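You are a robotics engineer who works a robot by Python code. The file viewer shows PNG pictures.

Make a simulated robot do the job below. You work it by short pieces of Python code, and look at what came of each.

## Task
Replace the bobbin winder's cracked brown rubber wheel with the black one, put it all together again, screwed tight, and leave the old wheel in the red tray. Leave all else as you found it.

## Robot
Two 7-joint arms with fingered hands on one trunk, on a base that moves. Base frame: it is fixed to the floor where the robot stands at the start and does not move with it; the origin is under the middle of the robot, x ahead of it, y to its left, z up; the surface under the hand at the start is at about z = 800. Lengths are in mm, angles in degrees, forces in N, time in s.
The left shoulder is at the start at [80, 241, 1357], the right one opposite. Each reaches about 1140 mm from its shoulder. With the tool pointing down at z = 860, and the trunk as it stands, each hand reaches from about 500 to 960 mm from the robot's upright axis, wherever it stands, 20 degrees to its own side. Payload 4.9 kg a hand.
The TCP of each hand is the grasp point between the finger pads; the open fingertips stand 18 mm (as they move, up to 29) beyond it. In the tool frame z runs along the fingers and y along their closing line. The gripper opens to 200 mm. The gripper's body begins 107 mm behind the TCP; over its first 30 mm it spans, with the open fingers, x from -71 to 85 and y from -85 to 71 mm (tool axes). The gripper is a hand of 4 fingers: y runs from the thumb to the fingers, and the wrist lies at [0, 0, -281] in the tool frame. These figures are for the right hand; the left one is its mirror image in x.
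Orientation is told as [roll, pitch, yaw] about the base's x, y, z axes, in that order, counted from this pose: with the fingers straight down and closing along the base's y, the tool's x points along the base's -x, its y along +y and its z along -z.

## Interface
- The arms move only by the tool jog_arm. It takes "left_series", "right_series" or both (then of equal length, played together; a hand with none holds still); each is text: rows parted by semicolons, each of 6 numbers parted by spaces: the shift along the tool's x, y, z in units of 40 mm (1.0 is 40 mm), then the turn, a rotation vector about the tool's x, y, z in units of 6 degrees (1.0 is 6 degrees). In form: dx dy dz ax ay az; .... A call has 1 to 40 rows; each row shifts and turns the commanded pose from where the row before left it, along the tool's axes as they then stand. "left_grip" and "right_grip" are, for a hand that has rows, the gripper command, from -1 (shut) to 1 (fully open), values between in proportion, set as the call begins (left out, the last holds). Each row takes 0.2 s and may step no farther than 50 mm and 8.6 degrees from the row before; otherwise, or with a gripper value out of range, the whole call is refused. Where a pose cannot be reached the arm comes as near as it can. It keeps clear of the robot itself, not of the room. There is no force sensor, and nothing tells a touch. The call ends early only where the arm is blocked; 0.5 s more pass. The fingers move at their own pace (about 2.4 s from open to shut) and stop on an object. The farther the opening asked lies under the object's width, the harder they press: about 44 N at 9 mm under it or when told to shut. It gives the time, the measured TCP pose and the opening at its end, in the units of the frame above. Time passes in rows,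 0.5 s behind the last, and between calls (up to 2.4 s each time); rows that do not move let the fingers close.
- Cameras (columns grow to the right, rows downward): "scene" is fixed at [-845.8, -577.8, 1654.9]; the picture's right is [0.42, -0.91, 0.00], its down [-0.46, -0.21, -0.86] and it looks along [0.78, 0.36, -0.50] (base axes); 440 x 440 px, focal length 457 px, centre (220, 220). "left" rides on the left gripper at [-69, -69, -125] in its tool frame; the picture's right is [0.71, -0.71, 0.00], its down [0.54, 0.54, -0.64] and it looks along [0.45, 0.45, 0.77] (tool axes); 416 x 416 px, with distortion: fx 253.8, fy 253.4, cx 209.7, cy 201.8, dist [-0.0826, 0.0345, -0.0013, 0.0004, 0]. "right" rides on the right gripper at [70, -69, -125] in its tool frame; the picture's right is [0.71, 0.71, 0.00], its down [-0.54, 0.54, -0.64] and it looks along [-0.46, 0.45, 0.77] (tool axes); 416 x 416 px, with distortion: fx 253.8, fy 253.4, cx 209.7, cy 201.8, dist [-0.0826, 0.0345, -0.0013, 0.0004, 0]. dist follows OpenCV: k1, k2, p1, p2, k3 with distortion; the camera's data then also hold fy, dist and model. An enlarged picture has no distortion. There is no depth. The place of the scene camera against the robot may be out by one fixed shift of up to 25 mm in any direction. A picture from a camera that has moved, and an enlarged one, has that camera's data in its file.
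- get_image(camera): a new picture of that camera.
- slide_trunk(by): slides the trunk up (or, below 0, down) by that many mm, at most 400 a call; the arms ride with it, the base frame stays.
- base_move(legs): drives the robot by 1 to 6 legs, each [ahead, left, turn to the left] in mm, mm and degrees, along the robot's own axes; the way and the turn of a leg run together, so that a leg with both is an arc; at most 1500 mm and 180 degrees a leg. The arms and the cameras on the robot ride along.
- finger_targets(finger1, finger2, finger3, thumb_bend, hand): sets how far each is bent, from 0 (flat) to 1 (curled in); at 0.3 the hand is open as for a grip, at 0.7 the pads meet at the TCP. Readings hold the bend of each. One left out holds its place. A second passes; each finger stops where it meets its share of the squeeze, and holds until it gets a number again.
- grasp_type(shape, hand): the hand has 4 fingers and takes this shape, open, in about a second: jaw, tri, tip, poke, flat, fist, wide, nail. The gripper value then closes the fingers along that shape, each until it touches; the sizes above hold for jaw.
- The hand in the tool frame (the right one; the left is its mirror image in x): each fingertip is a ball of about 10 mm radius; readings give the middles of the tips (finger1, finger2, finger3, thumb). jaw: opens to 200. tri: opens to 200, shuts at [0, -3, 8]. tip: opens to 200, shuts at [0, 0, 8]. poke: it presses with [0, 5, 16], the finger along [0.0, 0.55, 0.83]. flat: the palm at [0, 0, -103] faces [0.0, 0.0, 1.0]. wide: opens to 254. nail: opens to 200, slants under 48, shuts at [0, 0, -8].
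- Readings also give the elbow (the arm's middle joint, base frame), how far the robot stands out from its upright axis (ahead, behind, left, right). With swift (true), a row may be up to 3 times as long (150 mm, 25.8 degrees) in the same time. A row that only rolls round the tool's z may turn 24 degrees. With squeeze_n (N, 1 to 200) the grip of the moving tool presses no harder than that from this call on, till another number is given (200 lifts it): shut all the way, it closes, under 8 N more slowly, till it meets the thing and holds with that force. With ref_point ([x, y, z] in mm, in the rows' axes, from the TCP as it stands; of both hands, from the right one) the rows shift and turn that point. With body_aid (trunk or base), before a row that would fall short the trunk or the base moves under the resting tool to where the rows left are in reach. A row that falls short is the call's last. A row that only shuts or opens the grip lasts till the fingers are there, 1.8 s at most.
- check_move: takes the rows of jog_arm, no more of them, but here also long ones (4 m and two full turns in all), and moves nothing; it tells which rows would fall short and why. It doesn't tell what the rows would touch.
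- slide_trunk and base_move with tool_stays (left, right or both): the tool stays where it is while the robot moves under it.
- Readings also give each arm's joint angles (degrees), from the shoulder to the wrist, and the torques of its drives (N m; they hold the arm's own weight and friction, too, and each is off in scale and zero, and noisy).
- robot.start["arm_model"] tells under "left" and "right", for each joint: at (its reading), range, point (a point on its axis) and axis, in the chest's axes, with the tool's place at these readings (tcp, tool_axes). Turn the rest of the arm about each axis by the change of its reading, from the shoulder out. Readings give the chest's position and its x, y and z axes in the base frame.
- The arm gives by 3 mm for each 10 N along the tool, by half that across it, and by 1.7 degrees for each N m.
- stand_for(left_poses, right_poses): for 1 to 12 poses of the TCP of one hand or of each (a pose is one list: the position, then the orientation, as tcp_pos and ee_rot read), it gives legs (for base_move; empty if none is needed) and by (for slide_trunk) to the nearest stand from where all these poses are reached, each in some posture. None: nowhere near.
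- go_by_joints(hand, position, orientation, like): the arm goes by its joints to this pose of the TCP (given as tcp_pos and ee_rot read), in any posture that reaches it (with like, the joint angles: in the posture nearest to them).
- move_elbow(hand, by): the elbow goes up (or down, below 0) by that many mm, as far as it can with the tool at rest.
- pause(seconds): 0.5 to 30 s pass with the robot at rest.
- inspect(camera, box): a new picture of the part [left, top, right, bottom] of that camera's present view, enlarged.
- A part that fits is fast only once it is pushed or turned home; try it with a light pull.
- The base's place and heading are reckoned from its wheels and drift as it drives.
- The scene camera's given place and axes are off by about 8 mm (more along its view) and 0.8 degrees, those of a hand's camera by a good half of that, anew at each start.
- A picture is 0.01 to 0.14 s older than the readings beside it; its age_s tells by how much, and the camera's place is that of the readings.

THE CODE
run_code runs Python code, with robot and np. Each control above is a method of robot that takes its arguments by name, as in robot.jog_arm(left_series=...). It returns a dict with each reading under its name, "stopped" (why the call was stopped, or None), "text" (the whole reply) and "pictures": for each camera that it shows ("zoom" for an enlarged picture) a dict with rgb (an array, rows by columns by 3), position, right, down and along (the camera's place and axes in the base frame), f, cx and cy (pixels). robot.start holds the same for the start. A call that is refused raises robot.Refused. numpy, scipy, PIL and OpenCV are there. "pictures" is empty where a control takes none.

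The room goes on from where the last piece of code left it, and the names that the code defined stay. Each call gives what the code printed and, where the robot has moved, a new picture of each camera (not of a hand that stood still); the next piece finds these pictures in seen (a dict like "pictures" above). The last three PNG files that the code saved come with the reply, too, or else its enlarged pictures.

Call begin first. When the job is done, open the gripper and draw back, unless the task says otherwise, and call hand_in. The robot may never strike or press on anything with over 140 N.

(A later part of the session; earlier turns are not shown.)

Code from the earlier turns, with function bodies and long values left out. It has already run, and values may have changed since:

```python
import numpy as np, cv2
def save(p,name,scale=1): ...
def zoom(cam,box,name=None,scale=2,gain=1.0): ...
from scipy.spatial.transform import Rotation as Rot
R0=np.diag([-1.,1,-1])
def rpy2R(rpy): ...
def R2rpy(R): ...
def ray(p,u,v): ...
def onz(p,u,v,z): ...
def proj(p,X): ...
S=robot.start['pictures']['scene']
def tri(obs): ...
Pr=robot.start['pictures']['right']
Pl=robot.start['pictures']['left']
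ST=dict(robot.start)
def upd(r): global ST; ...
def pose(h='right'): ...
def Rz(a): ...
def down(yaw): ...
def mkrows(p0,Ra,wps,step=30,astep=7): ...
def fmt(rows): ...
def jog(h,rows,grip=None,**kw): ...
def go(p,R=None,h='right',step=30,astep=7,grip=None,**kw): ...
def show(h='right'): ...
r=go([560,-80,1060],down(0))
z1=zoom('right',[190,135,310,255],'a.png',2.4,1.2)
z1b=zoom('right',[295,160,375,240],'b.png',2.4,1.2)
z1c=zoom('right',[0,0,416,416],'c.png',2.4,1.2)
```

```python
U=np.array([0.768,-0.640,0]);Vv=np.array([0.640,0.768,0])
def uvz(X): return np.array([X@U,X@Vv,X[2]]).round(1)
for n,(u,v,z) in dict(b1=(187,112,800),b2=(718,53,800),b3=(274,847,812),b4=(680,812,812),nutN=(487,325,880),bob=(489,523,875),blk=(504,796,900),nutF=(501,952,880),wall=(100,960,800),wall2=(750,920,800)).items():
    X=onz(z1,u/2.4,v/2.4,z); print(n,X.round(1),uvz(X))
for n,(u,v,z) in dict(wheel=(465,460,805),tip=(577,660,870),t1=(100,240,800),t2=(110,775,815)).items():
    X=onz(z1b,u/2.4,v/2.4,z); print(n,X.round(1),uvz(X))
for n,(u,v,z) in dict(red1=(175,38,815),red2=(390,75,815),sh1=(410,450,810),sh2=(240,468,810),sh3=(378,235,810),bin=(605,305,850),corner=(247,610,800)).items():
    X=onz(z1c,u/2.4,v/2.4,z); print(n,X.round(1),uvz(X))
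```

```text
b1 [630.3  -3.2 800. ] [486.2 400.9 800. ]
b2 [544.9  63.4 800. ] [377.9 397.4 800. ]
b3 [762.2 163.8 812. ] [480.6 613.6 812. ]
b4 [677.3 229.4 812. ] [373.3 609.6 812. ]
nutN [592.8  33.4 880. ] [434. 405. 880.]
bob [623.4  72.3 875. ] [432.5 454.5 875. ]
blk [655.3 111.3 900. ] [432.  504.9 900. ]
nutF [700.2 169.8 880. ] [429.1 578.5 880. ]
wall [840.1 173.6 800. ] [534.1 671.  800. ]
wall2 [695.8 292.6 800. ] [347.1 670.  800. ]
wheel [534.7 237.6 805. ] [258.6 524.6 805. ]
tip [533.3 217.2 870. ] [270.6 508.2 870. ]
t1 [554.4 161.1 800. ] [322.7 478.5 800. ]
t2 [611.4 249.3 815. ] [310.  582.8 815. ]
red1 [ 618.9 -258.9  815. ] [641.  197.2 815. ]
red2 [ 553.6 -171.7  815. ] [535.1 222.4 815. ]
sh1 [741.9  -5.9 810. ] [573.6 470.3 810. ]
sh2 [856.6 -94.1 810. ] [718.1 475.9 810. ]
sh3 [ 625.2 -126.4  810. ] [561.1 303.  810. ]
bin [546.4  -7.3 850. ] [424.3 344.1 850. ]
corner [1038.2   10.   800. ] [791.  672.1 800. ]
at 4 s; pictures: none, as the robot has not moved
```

```python
import time, pickle
def W(u,v,z): return U*u+Vv*v+np.array([0,0,z])
CAL={'right':np.zeros(6),'left':np.zeros(6)}
def cam(p,cal=None):
    if cal is None: cal=CAL.get(p.get('name','right'),np.zeros(6))
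    C=np.c_[p['right'],p['down'],p['along']]; u_,_,vt=np.linalg.svd(C); C=u_@vt
    o=np.array(p['position'])+C@cal[:3]; C=C@Rot.from_rotvec(np.radians(cal[3:])).as_matrix()
    q=dict(p); q['position']=o; q['right'],q['down'],q['along']=C.T
    return q
def snap(h='right'):
    r=robot.get_image(camera=h); p=r['pictures'][h]; p['name']=h; upd(r); p['tcp']=pose(h); return p
def look(X,half,full,h='right'):
    c=cam(full); uv=proj(c,X); d=(np.array(X)-c['position'])@c['along']; s=max(half*254/d,34); s=min(s,207)
    u=np.clip(uv[0],s,416-s); v=np.clip(uv[1],s,416-s)
    p=zoom(h,[round(u-s),round(v-s),round(u-s)+round(2*s),round(v-s)+round(2*s)]); p['name']=h; p['tcp']=pose(h); return p
def gam(a,g=1.3): return np.clip(255*(a/255.)**(1/g),0,255).astype(np.uint8)
def mosaic(ims,name,cols=3,scale=1,g=1.3):
    ims=[gam(i['rgb'] if isinstance(i,dict) else i,g) for i in ims]
    h=max(i.shape[0] for i in ims);w=max(i.shape[1] for i in ims); rows=(len(ims)+cols-1)//cols
    M=np.zeros((rows*h,cols*w,3),np.uint8)
    for k,i in enumerate(ims): M[k//cols*h:k//cols*h+i.shape[0],k%cols*w:k%cols*w+i.shape[1]]=i
    save(M,name,scale)
P={'nutN':W(434,415,872),'bob':W(432,463,868),'blk':W(432,515,890),'nutF':W(430,587,872)}
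views=[]
def view(p,R,names=('nutN','bob','blk','nutF')):
    r=go(p,R); show(); 
    if 'out of reach' in r['text']: print(r['text'])
    f=snap(); d={'full':f}
    for n in names: d[n]=look(P[n],20,f)
    views.append(d); return d
d=view(W(432,440,980),down(5))
mosaic([d[k] for k in d],'a.png')
d=view(W(432,460,980),down(-45))
mosaic([d[k] for k in d],'b.png')
```

```text
right [611.9, 65.7, 979.4] [0.4, -0.3, 5.2] gap 199.9 J [18.7, 77.6, -90.4, 100.8, 77.2, -91.4, -13.3] elb [508.1, -343.0, 1259.5] t 6.6
right [624.8, 76.0, 980.0] [-0.2, 0.1, -45.4] gap 199.9 J [16.5, 74.6, -87.0, 96.9, 74.9, -94.7, 34.7] elb [506.5, -325.9, 1239.8] t 8.6
at 9 s; pictures: scene, right, a.png, b.png
```

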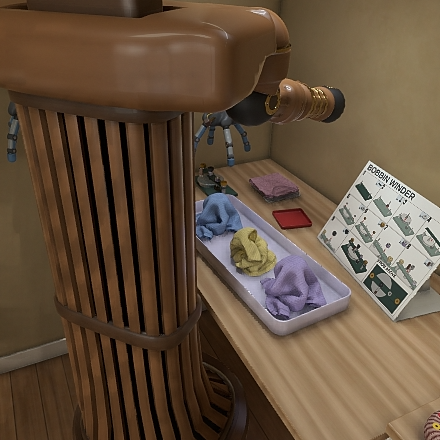

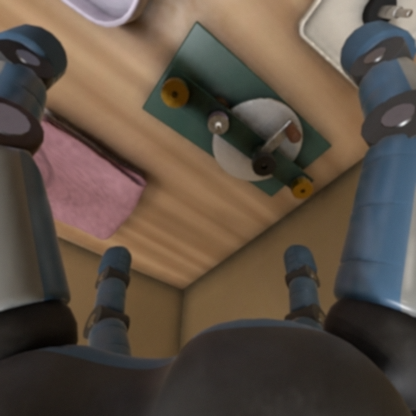

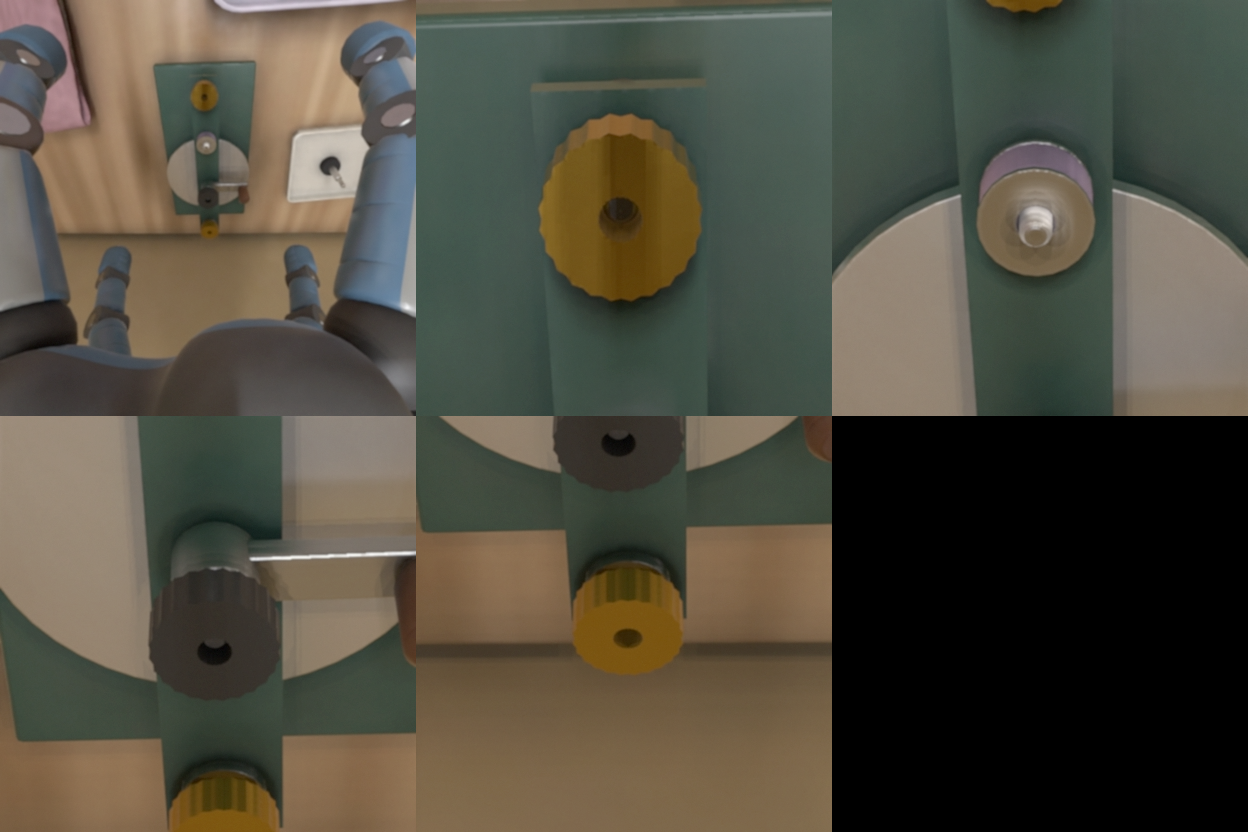

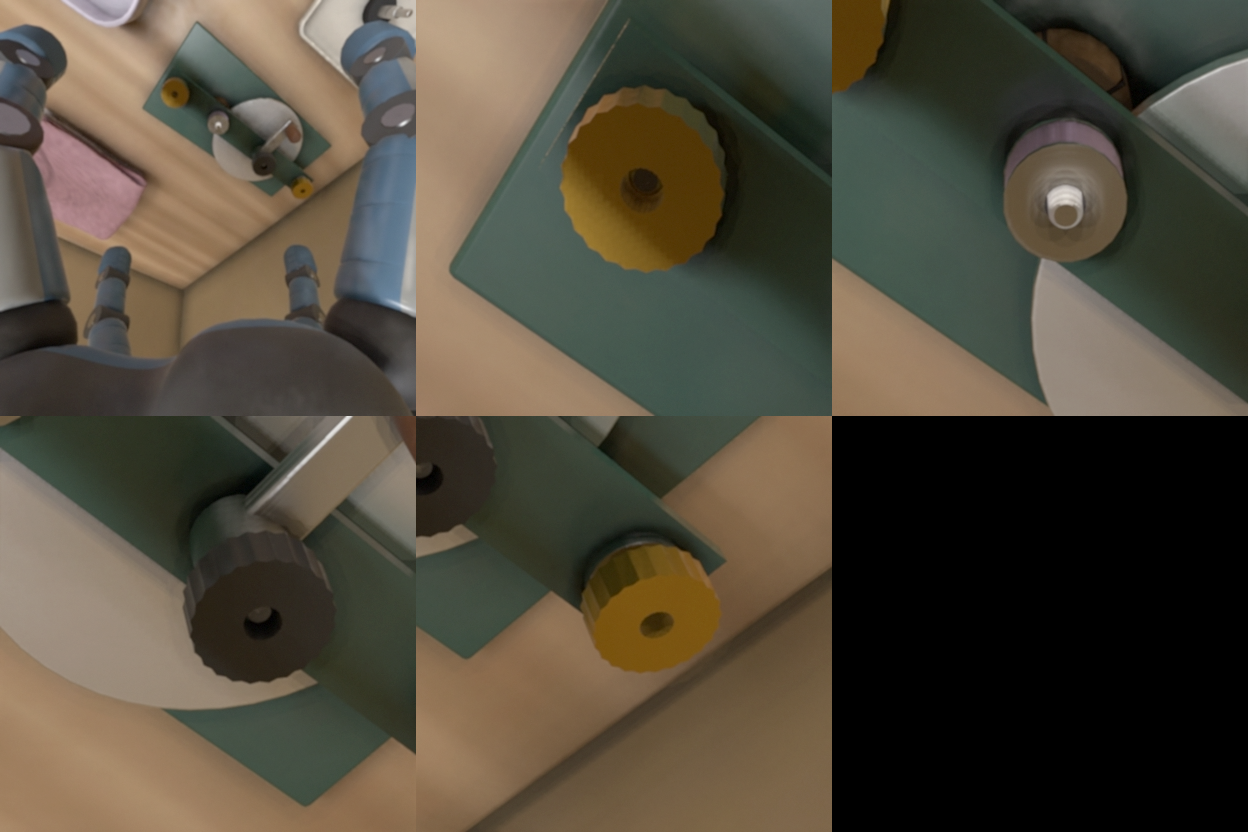

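```python
d=view(W(432,470,980),down(-95)); 
d=view(W(432,490,980),down(-150));
mosaic([dd[k] for dd in views[-2:] for k in ('nutN','blk','nutF')],'a.png')
go(W(432,470,980),down(-40))
d=view(W(432,470,980),down(50)); 
d=view(W(432,480,980),down(100)); 
mosaic([dd[k] for dd in views[-2:] for k in ('nutN','blk','nutF')],'b.png')
d=view(W(432,490,980),down(150)); 
go(W(432,470,1000),down(50))
def tilt(axis,a): return Rot.from_rotvec(np.radians(a)*np.array(axis)).as_matrix()
d=view(W(432,470,980),tilt(U,-20)@down(5)); 
mosaic([dd[k] for dd in views[-2:] for k in ('nutN','blk','nutF')],'c.png')
```

```text
right [634.0, 84.1, 979.6] [0.4, 0.0, -94.9] gap 199.9 J [14.8, 70.6, -82.5, 94.9, 70.6, -98.5, 82.2] elb [498.8, -308.1, 1214.1] t 10.6
right [645.2, 98.2, 979.5] [0.0, -0.4, -149.9] gap 199.9 J [11.5, 67.0, -76.9, 91.2, 66.6, -102.6, 134.5] elb [493.7, -283.1, 1192.0] t 12.7
right [632.3, 83.7, 979.6] [-0.1, -0.3, 50.4] gap 199.9 J [15.5, 80.8, -92.3, 95.7, 80.1, -88.2, -59.9] elb [515.0, -318.5, 1283.8] t 19.1
right [640.9, 92.5, 981.0] [0.1, 0.1, 99.8] gap 199.9 J [13.7, 82.6, -93.8, 92.7, 82.3, -86.6, -110.2] elb [517.7, -304.2, 1298.0] t 21.0
right [645.9, 98.9, 979.0] [0.1, -0.1, 149.7] gap 199.9 J [12.6, 83.3, -95.1, 91.3, 83.0, -85.0, -160.4] elb [519.8, -300.0, 1302.6] t 23.1
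right [633.5, 86.4, 980.7] [-14.7, 13.9, 3.1] gap 199.9 J [2.6, 81.5, -92.4, 74.2, 89.7, -104.0, -22.1] elb [521.3, -219.2, 1288.1] t 28.6
at 29 s; pictures: scene, right, a.png, b.png, c.png
```

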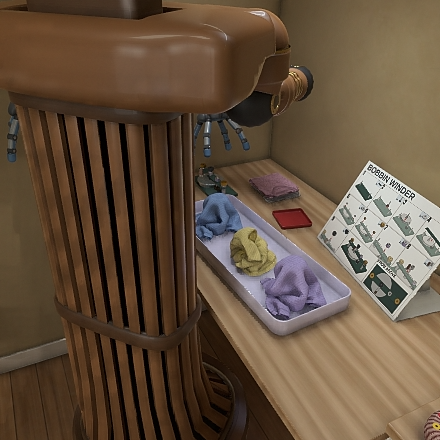

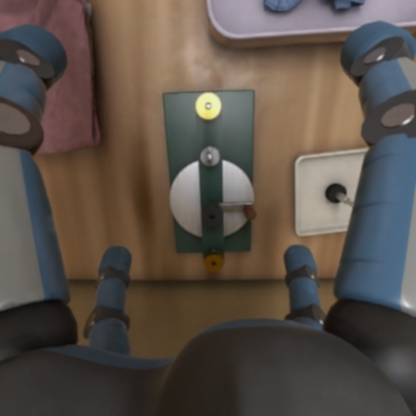

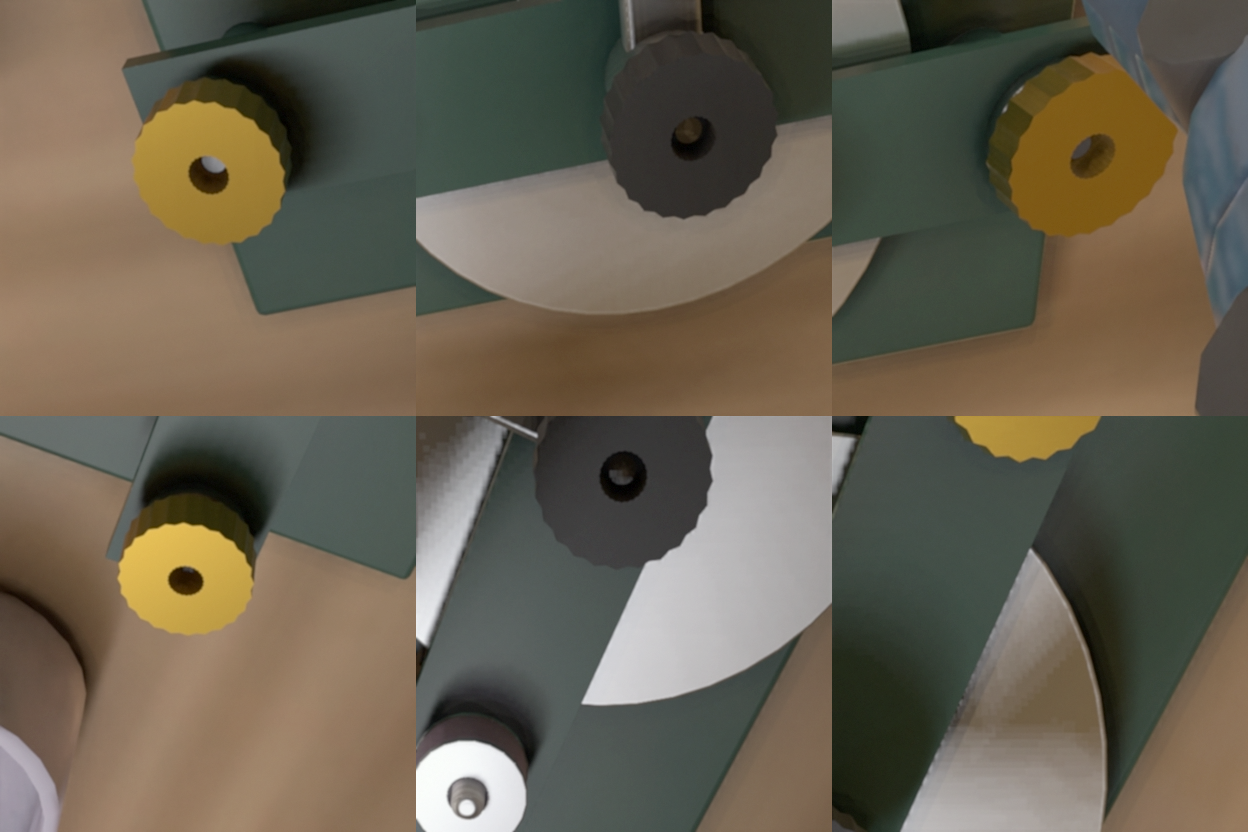

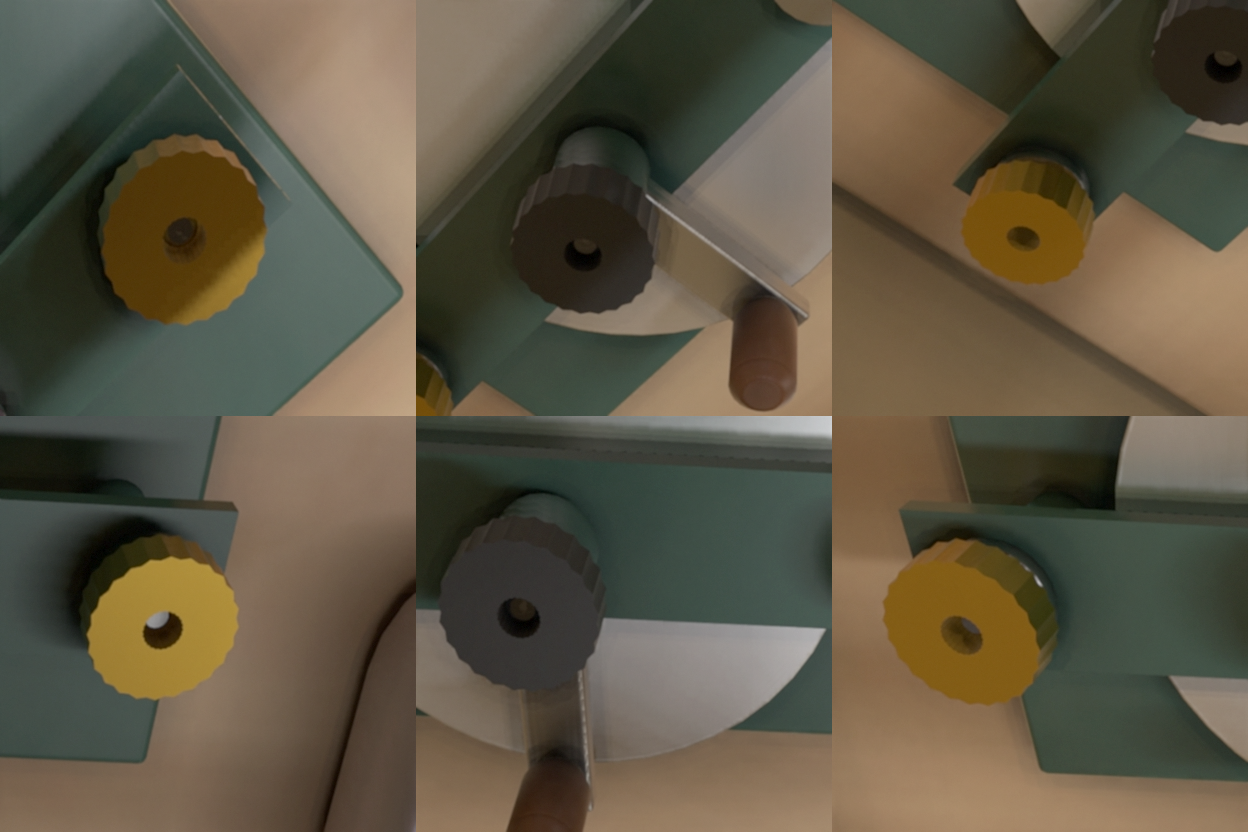

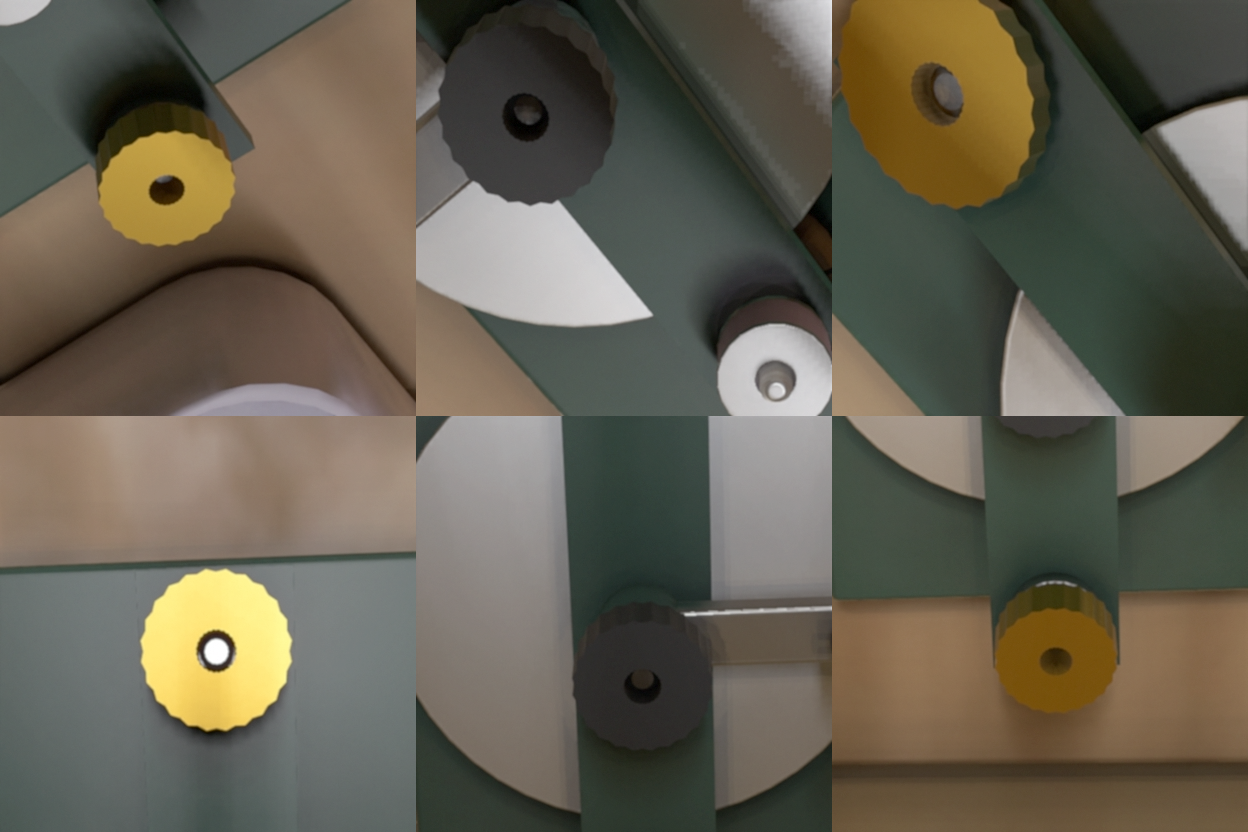

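```python
from scipy.optimize import least_squares, minimize
from scipy.ndimage import map_coordinates, gaussian_filter
obs=[(0,'nutN',620-416,218),(0,'blk',214,651-416),(0,'nutF',627-416,638-416),
(1,'nutN',642-416,189),(1,'blk',262,623-416),(1,'nutF',657-416,625-416),
(2,'nutN',209,175),(2,'blk',693-416,137),(2,'nutF',1093-832,156),
(3,'nutN',186,580-416),(3,'blk',623-416,476-416),
(4,'nutN',184,240),(4,'blk',583-416,255),(4,'nutF',1023-832,238),
(5,'nutN',163,629-416),(5,'blk',519-416,617-416),(5,'nutF',962-832,635-416),
(6,'nutN',167,190),(6,'blk',526-416,117),(6,'nutF',937-832,94),
(7,'nutN',216,651-416),(7,'blk',642-416,686-416),(7,'nutF',1056-832,661-416)]
names=['nutN','blk','nutF']
def res(x):
    out=[]
    for i,n,u,v in obs:
        p=views[i][n]; c=cam(p,x[:6]); X=x[6+3*names.index(n):][:3]
        d=(X-c['position'])@c['along']
        out+=list((proj(c,X)-[u,v])*d/p['f'])
    return np.r_[out,x[:3]/4*0.3,x[3:6]/0.5*0.3]
x0=np.r_[np.zeros(6),P['nutN'],P['blk'],P['nutF']]
s=least_squares(res,x0); print(s.x[:6].round(2)); rr=res(s.x)[:-6].reshape(-1,2); print(rr.std())
for o,r_ in zip(obs,rr): print(o[:2],r_.round(2))
cov=np.linalg.inv(s.jac.T@s.jac)*0.3**2; print(np.sqrt(np.diag(cov)).round(2))
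for k,n in enumerate(names): print(n,s.x[6+3*k:][:3].round(2),uvz(s.x[6+3*k:][:3]))
```

```text
[ 0.85 -1.59  0.95 -0.1   0.36  0.15]
0.6078018902558692
(0, 'nutN') [ 1.44 -0.13]
(0, 'blk') [1.43 0.05]
(0, 'nutF') [1.42 0.24]
(1, 'nutN') [0.06 0.5 ]
(1, 'blk') [-0.15  0.1 ]
(1, 'nutF') [-0.6  0.1]
(2, 'nutN') [ 0.48 -0.27]
(2, 'blk') [ 0.66 -0.26]
(2, 'nutF') [ 0.3  -0.45]
(3, 'nutN') [-0.05  1.14]
(3, 'blk') [0.14 0.75]
(4, 'nutN') [ 0.04 -1.19]
(4, 'blk') [-0.55 -0.85]
(4, 'nutF') [-0.96 -0.42]
(5, 'nutN') [-0.2   0.32]
(5, 'blk') [0.16 0.35]
(5, 'nutF') [0.2 0.3]
(6, 'nutN') [-0.86 -0.39]
(6, 'blk') [-0.45 -0.11]
(6, 'nutF') [-0.03  0.26]
(7, 'nutN') [-0.84  0.16]
(7, 'blk') [-0.71 -0.09]
(7, 'nutF') [-0.9 -0.1]
[0.82 0.91 1.25 0.15 0.21 0.18 0.27 0.31 0.82 0.3  0.35 0.78 0.63 0.8
 0.89]
nutN [598.08  45.31 864.31] [430.3 417.6 864.3]
blk [667.87 133.96 877.55] [427.2 530.3 877.6]
nutF [710.75 188.33 864.32] [425.3 599.5 864.3]
at 29 s; pictures: none, as the robot has not moved
```

```python
CAL['right']=s.x[:6].copy()
for k,n in enumerate(names): P[n]=s.x[6+3*k:][:3].copy()
go(W(430,440,960),down(5))
CMD={'right':(W(430,440,960),down(5)),'left':pose('left')}
def mv(p=None,R=None,h='right',step=30,astep=7,grip=None,wps=None,hold=0,**kw):
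    p0,Ra=CMD[h]
    if wps is None: wps=[(p0 if p is None else np.array(p,float),R)]
    rows=mkrows(p0,Ra,wps,step,astep)+[np.zeros(6)]*hold
    r=jog(h,rows,grip,**kw)
    Rf=Ra
    for w in wps:
        if w[1] is not None: Rf=w[1]
    CMD[h]=(np.array(wps[-1][0],float),Rf)
    if r.get('stopped') or 'out of reach' in r['text']:
        print('!!!',r['text']); CMD[h]=pose(h)
    return r
def err(h='right'):
    p,R=pose(h); return np.r_[p-CMD[h][0],np.degrees(Rot.from_matrix(R@CMD[h][1].T).as_rotvec())].round(2)
base=CMD['right'][0].copy()
T=[]
for dlt in [(0,0,0),(0,0,0),(3,0,0),(0,0,0),(0,3,0),(0,0,0),(0,0,3),(0,0,0),(-40,0,20),(0,0,0),(0,-40,20),(0,0,0),(0,0,40),(0,0,0)]:
    r=mv(base+dlt); f=snap(); z=zoom('right',[175,55,265,145]); T.append(z)
    g=lambda a: cv2.cvtColor(a['rgb'],cv2.COLOR_RGB2GRAY).astype(np.float32)
    sh=cv2.phaseCorrelate(g(T[0]),g(z),cv2.createHanningWindow((416,416),cv2.CV_32F))[0]
    print(dlt,err(),np.round(np.array(sh)*230/z['f'],2),ST['chest position'],ST['right_joint angles'])
mosaic([T[0],T[-1]],'a.png',2)
```

```text
(0, 0, 0) [-0.74 -3.32 -0.3   0.09  0.11 -0.1 ] [0. 0.] [5.7, 1.3, 1355.7] [19.0, 78.2, -93.5, 100.3, 77.5, -88.6, -13.0]
(0, 0, 0) [ 0.26 -2.72 -0.8   0.09  0.11 -0.1 ] [ 0.03 -0.09] [5.8, 1.5, 1355.7] [19.0, 78.2, -93.5, 100.3, 77.5, -88.6, -13.1]
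(3, 0, 0) [-0.64 -2.52 -0.6  -0.2  -0.02 -0.2 ] [ 1.74 -2.25] [5.8, 1.4, 1355.7] [18.8, 78.2, -93.4, 99.8, 77.6, -88.6, -13.4]
(0, 0, 0) [ 0.06 -1.82  0.2   0.1   0.01 -0.2 ] [-0.56 -1.54] [5.7, 1.4, 1355.7] [18.8, 78.2, -93.4, 100.1, 77.5, -88.7, -13.1]
(0, 3, 0) [-1.24 -3.12  0.4   0.    0.   -0.2 ] [-2.42 -3.28] [5.7, 1.5, 1355.7] [18.5, 78.2, -93.3, 99.9, 77.5, -88.7, -13.0]
(0, 0, 0) [ 0.36 -3.62 -0.3   0.01 -0.1  -0.1 ] [-0.66 -0.69] [5.7, 1.3, 1355.7] [18.9, 78.2, -93.3, 100.3, 77.5, -88.8, -13.0]
(0, 0, 3) [-1.04 -2.32 -0.3   0.    0.   -0.2 ] [-1.01 -2.49] [5.8, 1.5, 1355.7] [18.9, 78.3, -93.1, 100.3, 77.7, -89.0, -13.0]
(0, 0, 0) [-0.74 -2.82  0.5   0.    0.   -0.2 ] [-1.62 -0.84] [5.8, 1.4, 1355.7] [18.8, 78.1, -93.3, 100.3, 77.5, -88.9, -12.9]
(-40, 0, 20) [ 1.76 -0.82  0.6   0.02 -0.2  -0.2 ] [-27.28  16.39] [6.6, 1.5, 1356.0] [19.8, 78.9, -92.8, 106.7, 78.2, -90.4, -7.6]
(0, 0, 0) [ 2.36  1.48 -1.2  -0.12  0.19 -0.1 ] [-1.58 -3.69] [6.9, 1.8, 1355.2] [18.5, 78.7, -93.7, 99.7, 78.1, -88.3, -13.1]
(0, -40, 20) [-1.64 -2.52  2.5   0.02 -0.2  -0.2 ] [22.28 23.44] [6.4, 0.6, 1354.3] [24.2, 79.5, -92.6, 104.8, 78.8, -90.0, -14.0]
(0, 0, 0) [-0.04 -2.32 -1.1  -0.31  0.07  0.  ] [-0.67 -0.52] [6.3, 1.8, 1356.7] [18.8, 78.1, -93.6, 100.1, 77.4, -88.6, -13.1]
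(0, 0, 40) [-0.64 -2.32  2.2  -0.09 -0.11 -0.1 ] [ -1.85 -14.72] [5.8, 1.9, 1353.6] [19.0, 81.3, -90.9, 101.6, 80.9, -90.8, -12.2]
(0, 0, 0) [-0.14 -2.32 -2.3  -0.1  -0.01  0.  ] [-1.14 -1.  ] [6.0, 2.0, 1353.8] [18.7, 78.0, -93.4, 100.0, 77.4, -88.8, -13.1]
at 38 s; pictures: scene, right, a.png
```

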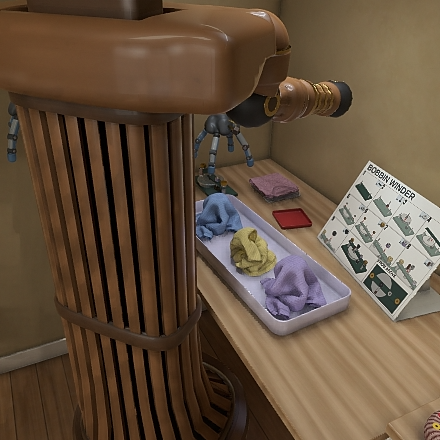

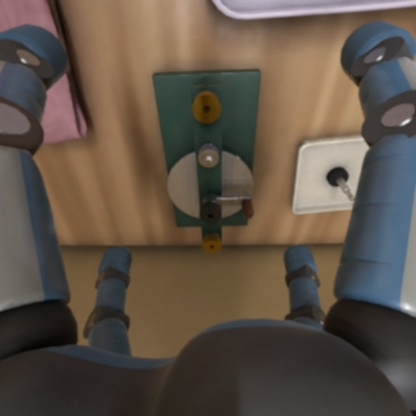

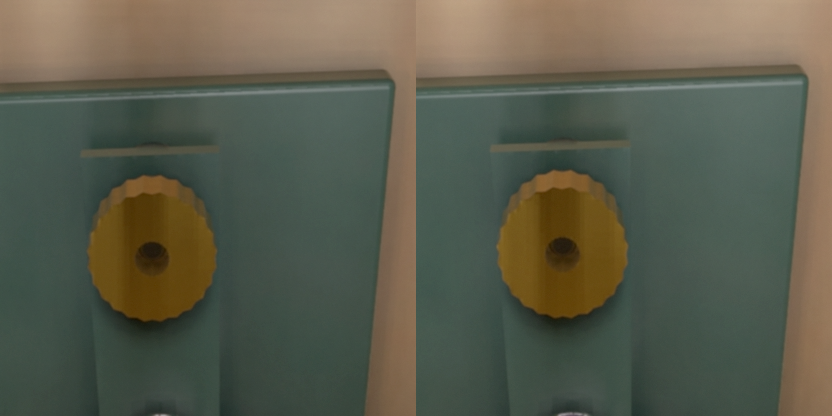

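```python
mv(W(430,400,1040))
mv([540,-220,1040],down(5)); show()
mv(grip=-0.75); print(ST['right_finger_gap'],ST['right_fingertips'],ST['right_bend'])
c=proj(S,[540,-220,1130]); print(c)
zs=zoom('scene',[c[0]-60,c[1]-60,c[0]+60,c[1]+60],'a.png',2,1.4)
for i in range(4):
    mv(); print(err(),ST['right_fingertips'])
```

```text
right [537.7, -219.8, 1041.9] [0.1, 0.1, 4.9] gap 199.9 J [57.6, 83.7, -90.4, 127.8, 84.6, -93.3, -24.8] elb [354.9, -594.0, 1301.9] t 41.8
24.6 [[21.8, 0.0, 7.8], [0.5, 21.7, 8.3], [-22.0, 0.4, 7.9], [0.5, -22.2, 8.7]] [0.65, 0.65, 0.65, 0.65]
[298.33966813 140.62323227]
[-1.3 -0.7  1.6  0.   0.  -0.1] [[21.8, 0.0, 7.8], [0.5, 21.7, 8.3], [-22.0, 0.4, 7.9], [0.5, -22.2, 8.7]]
[-1.3 -0.7  1.6  0.   0.  -0.1] [[21.8, 0.0, 7.8], [0.5, 21.7, 8.3], [-22.0, 0.4, 7.9], [0.5, -22.2, 8.7]]
[-1.3 -0.7  1.6  0.   0.  -0.1] [[21.8, 0.0, 7.8], [0.5, 21.7, 8.3], [-22.0, 0.4, 7.9], [0.5, -22.2, 8.7]]
[-1.3 -0.7  1.6  0.   0.  -0.1] [[21.8, 0.0, 7.8], [0.5, 21.7, 8.3], [-22.0, 0.4, 7.9], [0.5, -22.2, 8.7]]
at 47 s; pictures: scene, right, a.png
```

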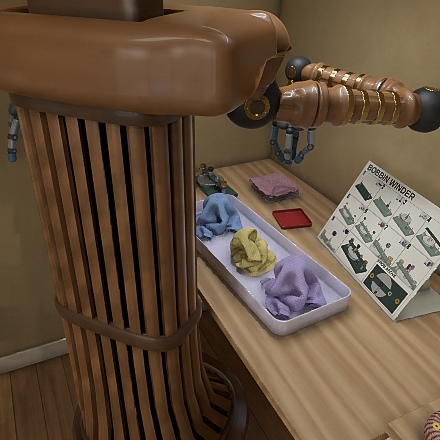

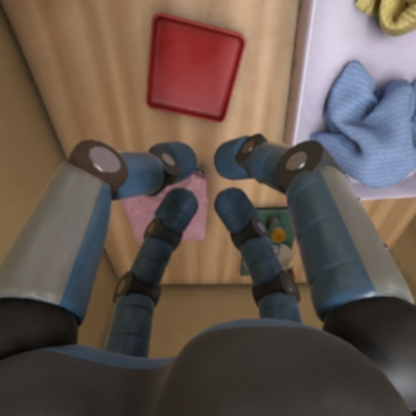

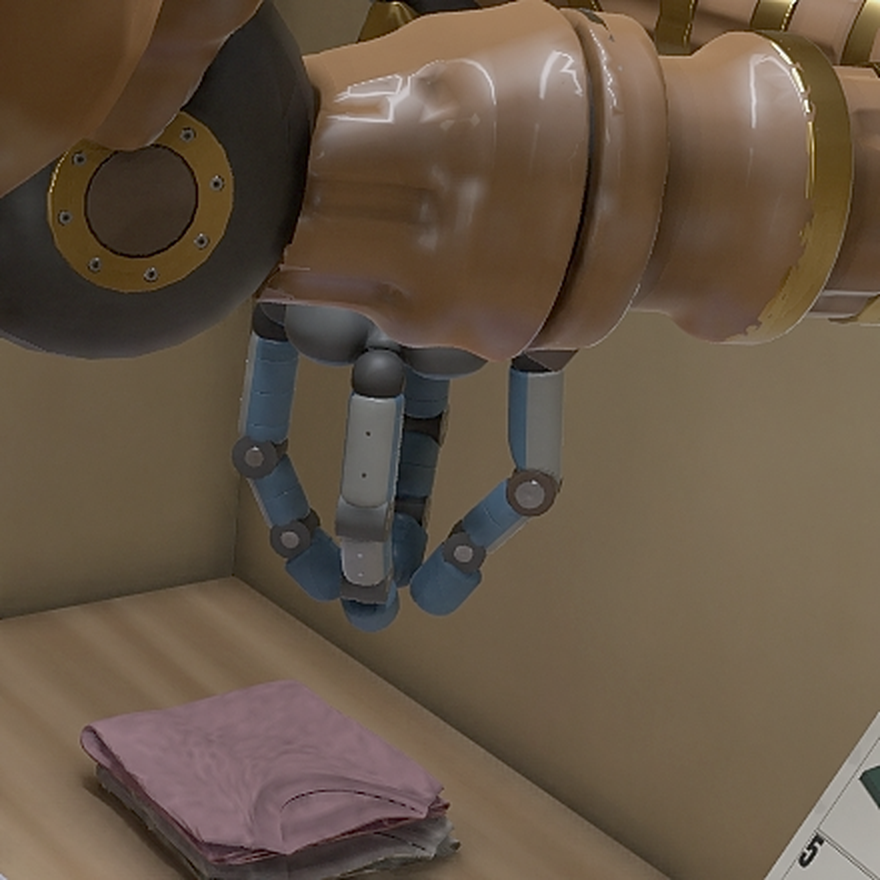

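```python
mv(grip=0.2)
mv(W(600,330,1040),down(-15)); show()
f=snap(); cw1=look(W(795,675,830),60,f)
mv(W(430,520,1000),down(-70)); show()
f2=snap(); cw2=look(W(795,675,830),60,f2)
mosaic([f,cw1,f2,cw2],'a.png',2,1.2,1.5)
```

```text
right [667.1, -129.2, 1039.3] [0.2, 0.1, -14.7] gap 119.4 J [38.8, 84.0, -88.1, 104.4, 84.5, -93.1, -10.0] elb [450.5, -488.2, 1303.0] t 50.3
right [658.6, 122.3, 1000.4] [-0.2, -0.1, -70.1] gap 119.4 J [9.4, 79.0, -86.8, 86.8, 78.8, -92.5, 57.0] elb [518.2, -270.4, 1273.8] t 52.7
at 53 s; pictures: scene, right, a.png
```

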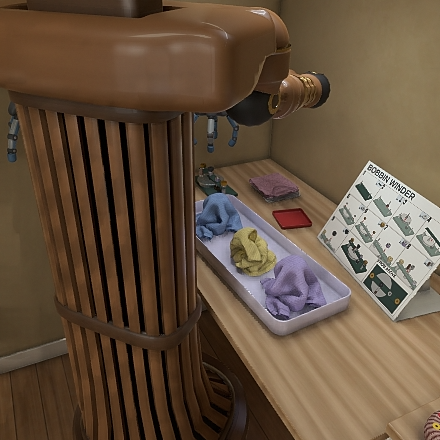

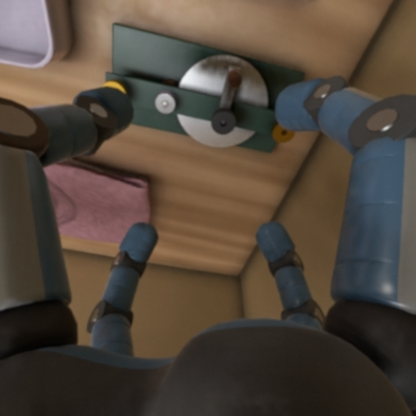

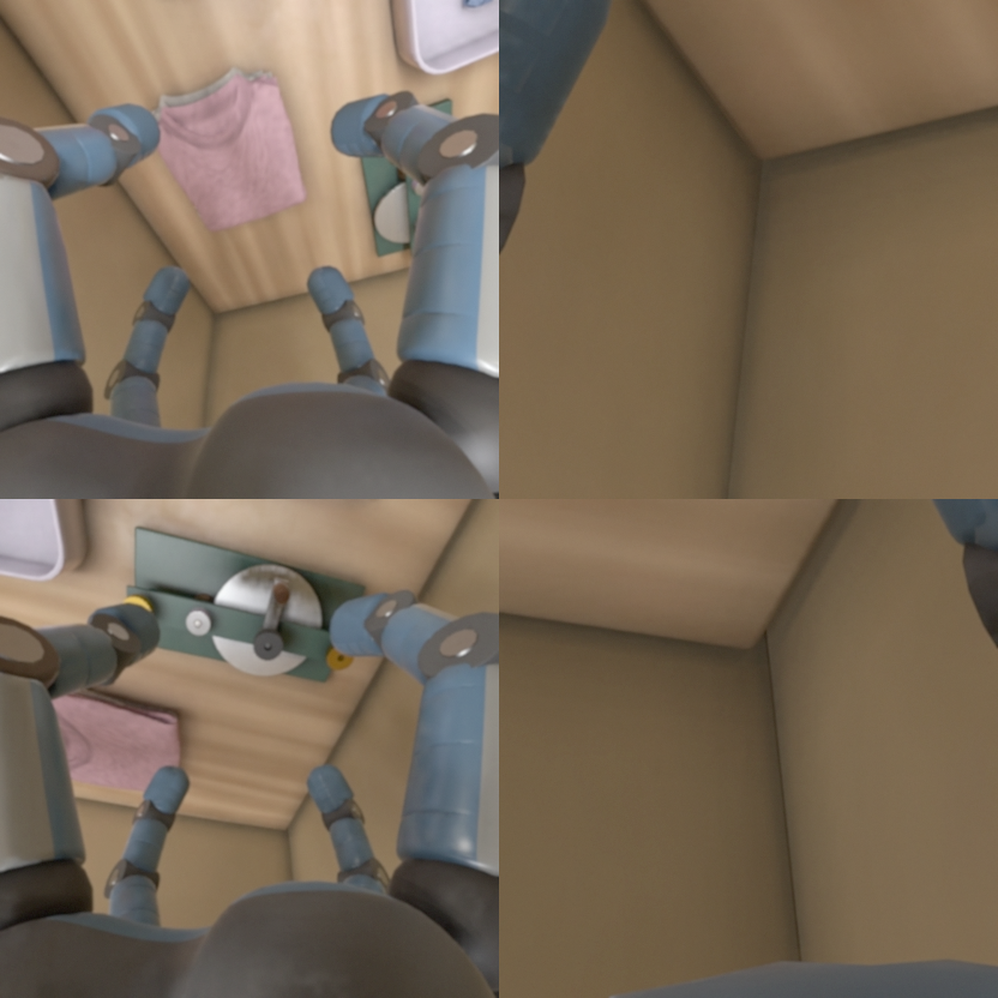

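```python
def m2(u,v,col,row,sc=1.2): return (u/sc-416*col, v/sc-416*row)
c1,c2=cam(cw1),cam(cw2)
print('table corner',[ (X.round(1),uvz(X),e) for X,e in [tri([(c1,*m2(762,160,1,0)),(c2,*m2(753,649,1,1))])]])
for a,b in [((760,200),(770,680)),((729,490),(800,955))]:
    o1,d1=ray(c1,*m2(*a,1,0)); o2,d2=ray(c2,*m2(*b,1,1))
    t=np.linalg.solve(np.c_[d1[:2],-d2[:2]],(o2-o1)[:2]); print(uvz(o1+t[0]*d1),uvz(o2+t[1]*d2))
for uv in [(762,160),(995,108)]: print(uvz(onz(c1,*m2(*uv,1,0),800)))
for uv in [(753,649),(836,500)]: print(uvz(onz(c2,*m2(*uv,1,1),800)))
c=cam(views[7]['nutF'])
for uv in [(0,763-416),(415,760-416)]: print(uvz(onz(c,*uv,800)))
c=cam(views[0]['nutF'])
for uv in [(0,645-416),(415,643-416)]: print(uvz(onz(c,*uv,800)))
```

```text
table corner [(array([1050. ,   12.9,  791.2]), array([798.1, 681.9, 791.2]), [0.98, 0.98])]
[800.3 687.8 801.5] [800.3 687.8 801.2]
[801.  688.  901.7] [801.  688.  888.6]
[791.6 669.9 800. ]
[711.1 671.1 800. ]
[787.2 677.7 800. ]
[710.9 676.8 800. ]
[481.7 673.2 800. ]
[373.7 673.2 800. ]
[486.9 672.  800. ]
[367.5 671.8 800. ]
at 53 s; pictures: none, as the robot has not moved
```

```python
mv(W(330,480,1000),down(-85),grip=0.8)
Rt=tilt(Vv,-28)@down(-85); print(Rt[:,2]@U)
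p0,Ra=CMD['right']
print(robot.check_move(right_series=fmt(mkrows(p0,Ra,[(W(320,480,935),Rt)])))['text'])
```

```text
0.4692120797478972
right hand would fall short: row 3, 4 (row 3: the arm would meet the other arm; short by 17.0 mm and 7.0 degrees; another posture of the arm reaches the last pose; with body_aid the robot looks for a place from which the rows are in reach)
right fingertips at the last pose, as now bent (base frame): [[552.0, 254.0, 895.0], [648.0, 174.0, 962.0], [557.0, 65.0, 961.0], [461.0, 146.0, 895.0]]
at 55 s; pictures: scene, right
```

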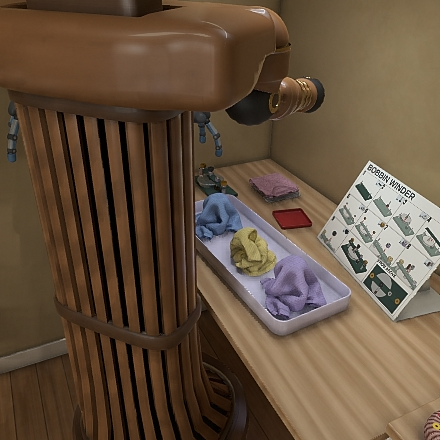

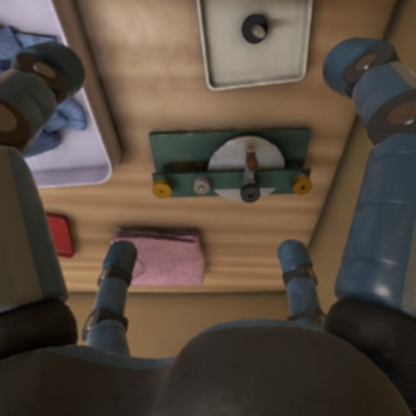

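```python
AM=robot.start['arm_model']
def chest(): return np.array(ST['chest position']),np.array(ST['chest axes']).T
def fk(h,q,ch=None):
    m=AM[h]; cp,cR=chest() if ch is None else ch
    R=np.eye(3);t=np.zeros(3);pts=[]
    for i in range(7):
        a=np.array(m['axis'][i]);a=a/np.linalg.norm(a);pt=np.array(m['point'][i])
        pts.append(cp+cR@(R@pt+t))
        Ri=Rot.from_rotvec(a*np.radians(q[i]-m['at'][i])).as_matrix()
        t=t+R@(pt-Ri@pt); R=R@Ri
    return cp+cR@(R@np.array(m['tcp'])+t), cR@R@np.array(m['tool_axes']).T, pts
for h in ('left','right'):
    p,R,pts=fk(h,ST[h+'_joint angles']); print(h,p.round(1),R2rpy(R).round(1),ST[h+'_tcp_pos'],ST[h+'_ee_rot'],[uvz(x) for x in pts])
def ik(h,p,R,q0,w=0.02):
    rg=np.array(AM[h]['range'])
    def f(q):
        a,B,_=fk(h,q); return np.r_[a-p,300*Rot.from_matrix(B@R.T).as_rotvec(),w*(q-q0)]
    s=least_squares(f,np.clip(q0,rg[:,0]+3,rg[:,1]-3),bounds=(rg[:,0]+2,rg[:,1]-2))
    return s.x,np.linalg.norm(s.fun[:6])
def toolR(zdir,camdir,h='left'):
    # tool z along zdir; the camera's side of the hand toward camdir
    z=np.array(zdir,float);z/=np.linalg.norm(z); c=np.array(camdir,float);c=c-z*(c@z);c/=np.linalg.norm(c)
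    ct=np.array([-1,-1,0.])/2**.5 if h=='left' else np.array([1,-1,0.])/2**.5
    A=np.c_[c,np.cross(z,c),z]; B=np.c_[ct,np.cross([0,0,1.],ct),[0,0,1.]]
    return A@B.T
rng=np.random.default_rng(0)
def sols(h,p,R,n=25):
    rg=np.array(AM[h]['range']);out=[]
    for i in range(n):
        q,e=ik(h,p,R,rng.uniform(rg[:,0],rg[:,1]))
        if e<1: out.append(q)
    return out
Rl=toolR(W(1,0,-0.7),[0,0,1])
for q in sorted(sols('left',W(250,480,900),Rl,40),key=lambda q:q[0]): print(q.round(),uvz(fk('left',q)[2][3]),uvz(fk('left',q)[2][5]))
```

```text
left [ 198.1  543.7 1072.7] [-0.2 -0.  -0.1] [201.2, 545.3, 1070.8] [-0.2, 0.2, 0.0] [array([ -92.7,  237.6, 1469. ]), array([ -92.6,  237.5, 1358.7]), array([   7.7,  324.8, 1341.4]), array([ 215. ,  559.6, 1302.6]), array([  79.4,  582.8, 1317.7]), array([-196.4,  544.9, 1353.5]), array([-196.3,  544.8, 1283.5])]
right [ 555.7  156.2 1003.5] [  0.3   0.2 -85.1] [559.8, 157.4, 999.6] [0.1, 0.2, -85.1] [array([ 215.7, -132.5, 1469.6]), array([ 215.7, -132.6, 1359.3]), array([ 326.3,  -63.2, 1328.4]), array([ 562.8,  133.9, 1258.5]), array([ 507.8,  260.8, 1260.5]), array([ 326.5,  473.7, 1284.2]), array([ 326.6,  474.2, 1214.2])]
[ -80.   41.  134.  136.   28. -113.   45.] [ 134.9   85.4 1002.7] [  19.9  479.7 1060.9]
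[ -80.   41.  134.  136. -152.  113. -135.] [ 135.    85.5 1002.7] [  20.   479.8 1060.9]
[ -80.   41.  134.  136.   28. -113.   45.] [ 135.1   85.4 1002.8] [  19.9  479.6 1060.9]
[-76. -64.  47. 136.  32. -29. 147.] [-387.6  493.3 1136.9] [  19.9  479.7 1060.9]
[-76. -64.  47. 136.  32. -29. 147.] [-387.6  493.2 1136.9] [  19.9  479.7 1060.9]
[-76. -64.  47. 136.  32. -29. 147.] [-387.6  493.2 1136.9] [  19.9  479.7 1060.9]
[-72. -60.  48. 136.  38. -33. 137.] [-391.6  462.4 1110.4] [  19.9  479.7 1060.9]
[ -47.  -39.   45.  136. -129.   54.  -73.] [-347.6  299.5  994.2] [  20.   479.8 1061. ]
[ -29.   86.  143.  136.  -28. -113.  -28.] [ 337.7  346.8 1292.2] [  20.   479.7 1061. ]
[ -29.   86.  143.  136.  -28. -113.  -28.] [ 337.7  346.8 1292.2] [  20.   479.7 1061. ]
[ -29.   86.  143.  136.  -28. -113.  -28.] [ 337.7  346.9 1292.3] [  20.   479.7 1061. ]
[ -25.   89.  145.  136.  -32. -110.  -33.] [ 332.2  375.7 1313.6] [  20.   479.7 1061. ]
[ -25.   89.  145.  136.  -32. -110.  -33.] [ 332.1  375.7 1313.6] [  20.   479.7 1061. ]
[-25.  89. 145. 136. 148. 110. 147.] [ 332.1  375.7 1313.4] [  19.9  479.8 1060.9]
[-25.  89. 145. 136. 148. 110. 147.] [ 332.1  375.7 1313.4] [  19.9  479.8 1060.9]
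[  -8.  -24.   24.  136. -129.   75.  -92.] [-228.9  172.5  935.7] [  20.   479.8 1061. ]
[  -8.  -24.   24.  136. -129.   75.  -92.] [-228.4  172.1  935.6] [  20.   479.8 1061. ]
[ -4. -24.  22. 136.  51. -76.  87.] [-219.6  165.7  933.9] [  19.9  479.7 1060.9]
[  2. -23.  17. 136.  50. -78.  85.] [-203.2  154.9  931.3] [  19.9  479.7 1060.9]
[ 17. -22.   6. 136.  49. -83.  81.] [-165.6  133.3  928. ] [  19.9  479.7 1060.9]
[  18.  -22.    5.  136. -131.   84.  -99.] [-162.6  131.9  927.8] [  19.9  479.8 1061. ]
[  30.  -22.   -4.  136. -132.   87. -102.] [-133.4  118.1  927.7] [  20.   479.8 1061. ]
[ 45. -22. -15. 136.  46. -91.  74.] [-93.8 102.8 930.3] [  19.9  479.7 1060.9]
[ 58. -24. -24. 136.  44. -95.  70.] [-56.3  91.7 935.5] [  19.9  479.7 1060.9]
[ 66. -26. -29. 136.  42. -98.  66.] [-27.4  85.3 941.3] [  19.9  479.7 1060.9]
[  75.   89. -145.  136.  147.   30.   52.] [-261.5  651.  1312.9] [  19.9  479.7 1060.9]
[  98.   69. -134.  136. -159.   26.  -19.] [-376.4  531.1 1171.9] [  20.   479.7 1061. ]
[ 101.   66. -134.  136. -153.   28.  -27.] [-383.4  510.5 1152.5] [  20.   479.7 1061. ]
[ 104.   64. -133.  136. -149.   29.  -33.] [-387.4  494.3 1137.8] [  20.   479.7 1061. ]
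[ 105.   63. -133.  136.   34.  -30.  144.] [-389.3  483.7 1128.5] [  19.9  479.8 1060.9]
[ 105.   63. -133.  136.   34.  -30.  144.] [-389.3  483.7 1128.5] [  19.9  479.8 1060.9]
[ 105.   63. -133.  136. -146.   30.  -36.] [-389.3  483.7 1128.4] [  20.   479.7 1061. ]
at 55 s; pictures: none, as the robot has not moved
```

```python
def fam(h,p,R,j1s=range(-100,106,15),sgn=-1):
    rg=np.array(AM[h]['range']);out=[]
    for j1 in j1s:
        best=[]
        for q0 in ([j1,60,sgn*90,110,60,-60,0],[j1,60,sgn*90,110,-100,60,0],[j1,10,sgn*30,110,60,-60,90]):
            def f(q):
                a,B,_=fk(h,np.r_[j1,q]); return np.r_[a-p,300*Rot.from_matrix(B@R.T).as_rotvec()]
            s=least_squares(f,q0[1:],bounds=(rg[1:,0]+2,rg[1:,1]-2),max_nfev=60)
            if s.cost<0.5:
                q=np.r_[j1,s.x]
                if not any(np.abs(q-b).max()<3 for b in best): best.append(q)
        out+=best
    return out
for p,zd in [(W(370,510,850),W(1,0,-1)),(W(370,510,850),W(1,0.4,-0.8)),(W(300,470,900),W(1,0.3,-0.7))]:
    Rl=toolR(zd,[0,0,1]); print('pose',uvz(p))
    for q in fam('left',p,Rl,range(0,106,15)): print(q.round(),uvz(fk('left',q)[2][3]),uvz(fk('left',q)[2][5]))
```

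```text
pose [369.8 509.7 850. ]
[  0.  -7.   6. 122.  31. -81.  95.] [-104.3  232.4  909.8] [ 171.3  509.7 1048.4]
[ 15.  -7.  -8. 122.  30. -82.  93.] [-94.9 223.3 909.8] [ 171.3  509.7 1048.4]
[ 30.  -7. -22. 122.  30. -83.  91.] [-84.6 213.8 910.3] [ 171.3  509.7 1048.4]
[ 45.  -8. -35. 122.  29. -85.  89.] [-71.6 202.6 911.4] [ 171.3  509.7 1048.4]
[ 60. -11. -48. 122.  27. -86.  86.] [-52.7 187.4 914.2] [ 171.3  509.7 1048.4]
[ 75. -15. -59. 122.  25. -89.  80.] [-19.6 163.9 921.8] [ 171.3  509.7 1048.4]
[  75.   63. -121.  122. -150.   40.  -16.] [-223.2  604.2 1134.8] [ 171.4  509.7 1048.5]
[  90.   40. -114.  122.   38.  -56.  133.] [-239.6  472.6 1005.4] [ 171.3  509.7 1048.4]
[  90.   40. -114.  122. -142.   56.  -47.] [-239.5  472.4 1005.2] [ 171.4  509.7 1048.5]
[ 90. -25. -66. 122.  19. -93.  69.] [ 48.8 126.5 947.2] [ 171.3  509.6 1048.4]
[ 105.   23. -115.  122.   37.  -68.  115.] [-199.2  358.2  939.4] [ 171.3  509.7 1048.4]
[ 105.   23. -115.  122. -143.   68.  -65.] [-198.9  358.   939.3] [ 171.4  509.7 1048.5]
[105. -44. -65. 122.   6. -98.  48.] [ 173.4   95.5 1026.1] [ 171.3  509.6 1048.5]
pose [369.8 509.7 850. ]
[  0. -16.  -2. 126.  14. -58. 117.] [-158.3  179.9  918.2] [ 160.6  426.  1017.3]
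[ 15. -17. -14. 126.  15. -59. 112.] [-137.9  155.   919.6] [ 160.6  426.  1017.3]
[ 30. -19. -26. 126.  16. -61. 106.] [-113.2  128.9  923.4] [ 160.6  426.  1017.3]
[ 45. -22. -36. 126.  16. -62.  99.] [-80.5  99.6 931.5] [ 160.6  426.  1017.3]
[ 60. -27. -45. 126.  17. -65.  90.] [-33.3  65.9 948. ] [ 160.6  426.  1017.3]
[ 75. -36. -51. 126.  16. -69.  77.] [ 37.9  31.4 981.7] [ 160.6  426.  1017.3]
[ 90. -49. -52. 126.  15. -73.  59.] [ 137.    12.8 1045. ] [ 160.6  426.  1017.3]
[ 105.   32. -131.  126.    5.  -52.  158.] [-248.8  385.4  964.4] [ 160.6  426.  1017.3]
[105. -64. -49. 126.  11. -78.  38.] [ 243.8   38.  1138.3] [ 160.6  426.  1017.4]
pose [299.8 469.7 900. ]
[  0. -26.   3. 138.  25. -61. 108.] [-218.3  135.2  939.9] [  76.5  402.7 1056.2]
[ 15. -27.  -7. 138.  27. -64. 101.] [-182.7  100.2  940.7] [  76.5  402.7 1056.2]
[ 30. -28. -17. 138.  28. -67.  93.] [-141.8   67.7  945.9] [  76.5  402.7 1056.2]
[ 45. -31. -26. 138.  28. -71.  85.] [-92.2  37.1 956.8] [  76.5  402.7 1056.3]
[ 60. -36. -34. 138.  28. -76.  76.] [-29.5   9.6 977. ] [  76.5  402.7 1056.3]
[ 75. -43. -40. 138.  26. -82.  64.] [  50.6   -8.9 1011.7] [  76.6  402.7 1056.3]
[ 90. -53. -43. 138.  23. -89.  50.] [ 146.8   -6.  1067.2] [  76.6  402.7 1056.3]
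[ 105.   49. -138.  138.    2.  -47.  170.] [-335.9  442.8 1041.9] [  76.7  403.  1056.5]
at 55 s; pictures: none, as the robot has not moved
```

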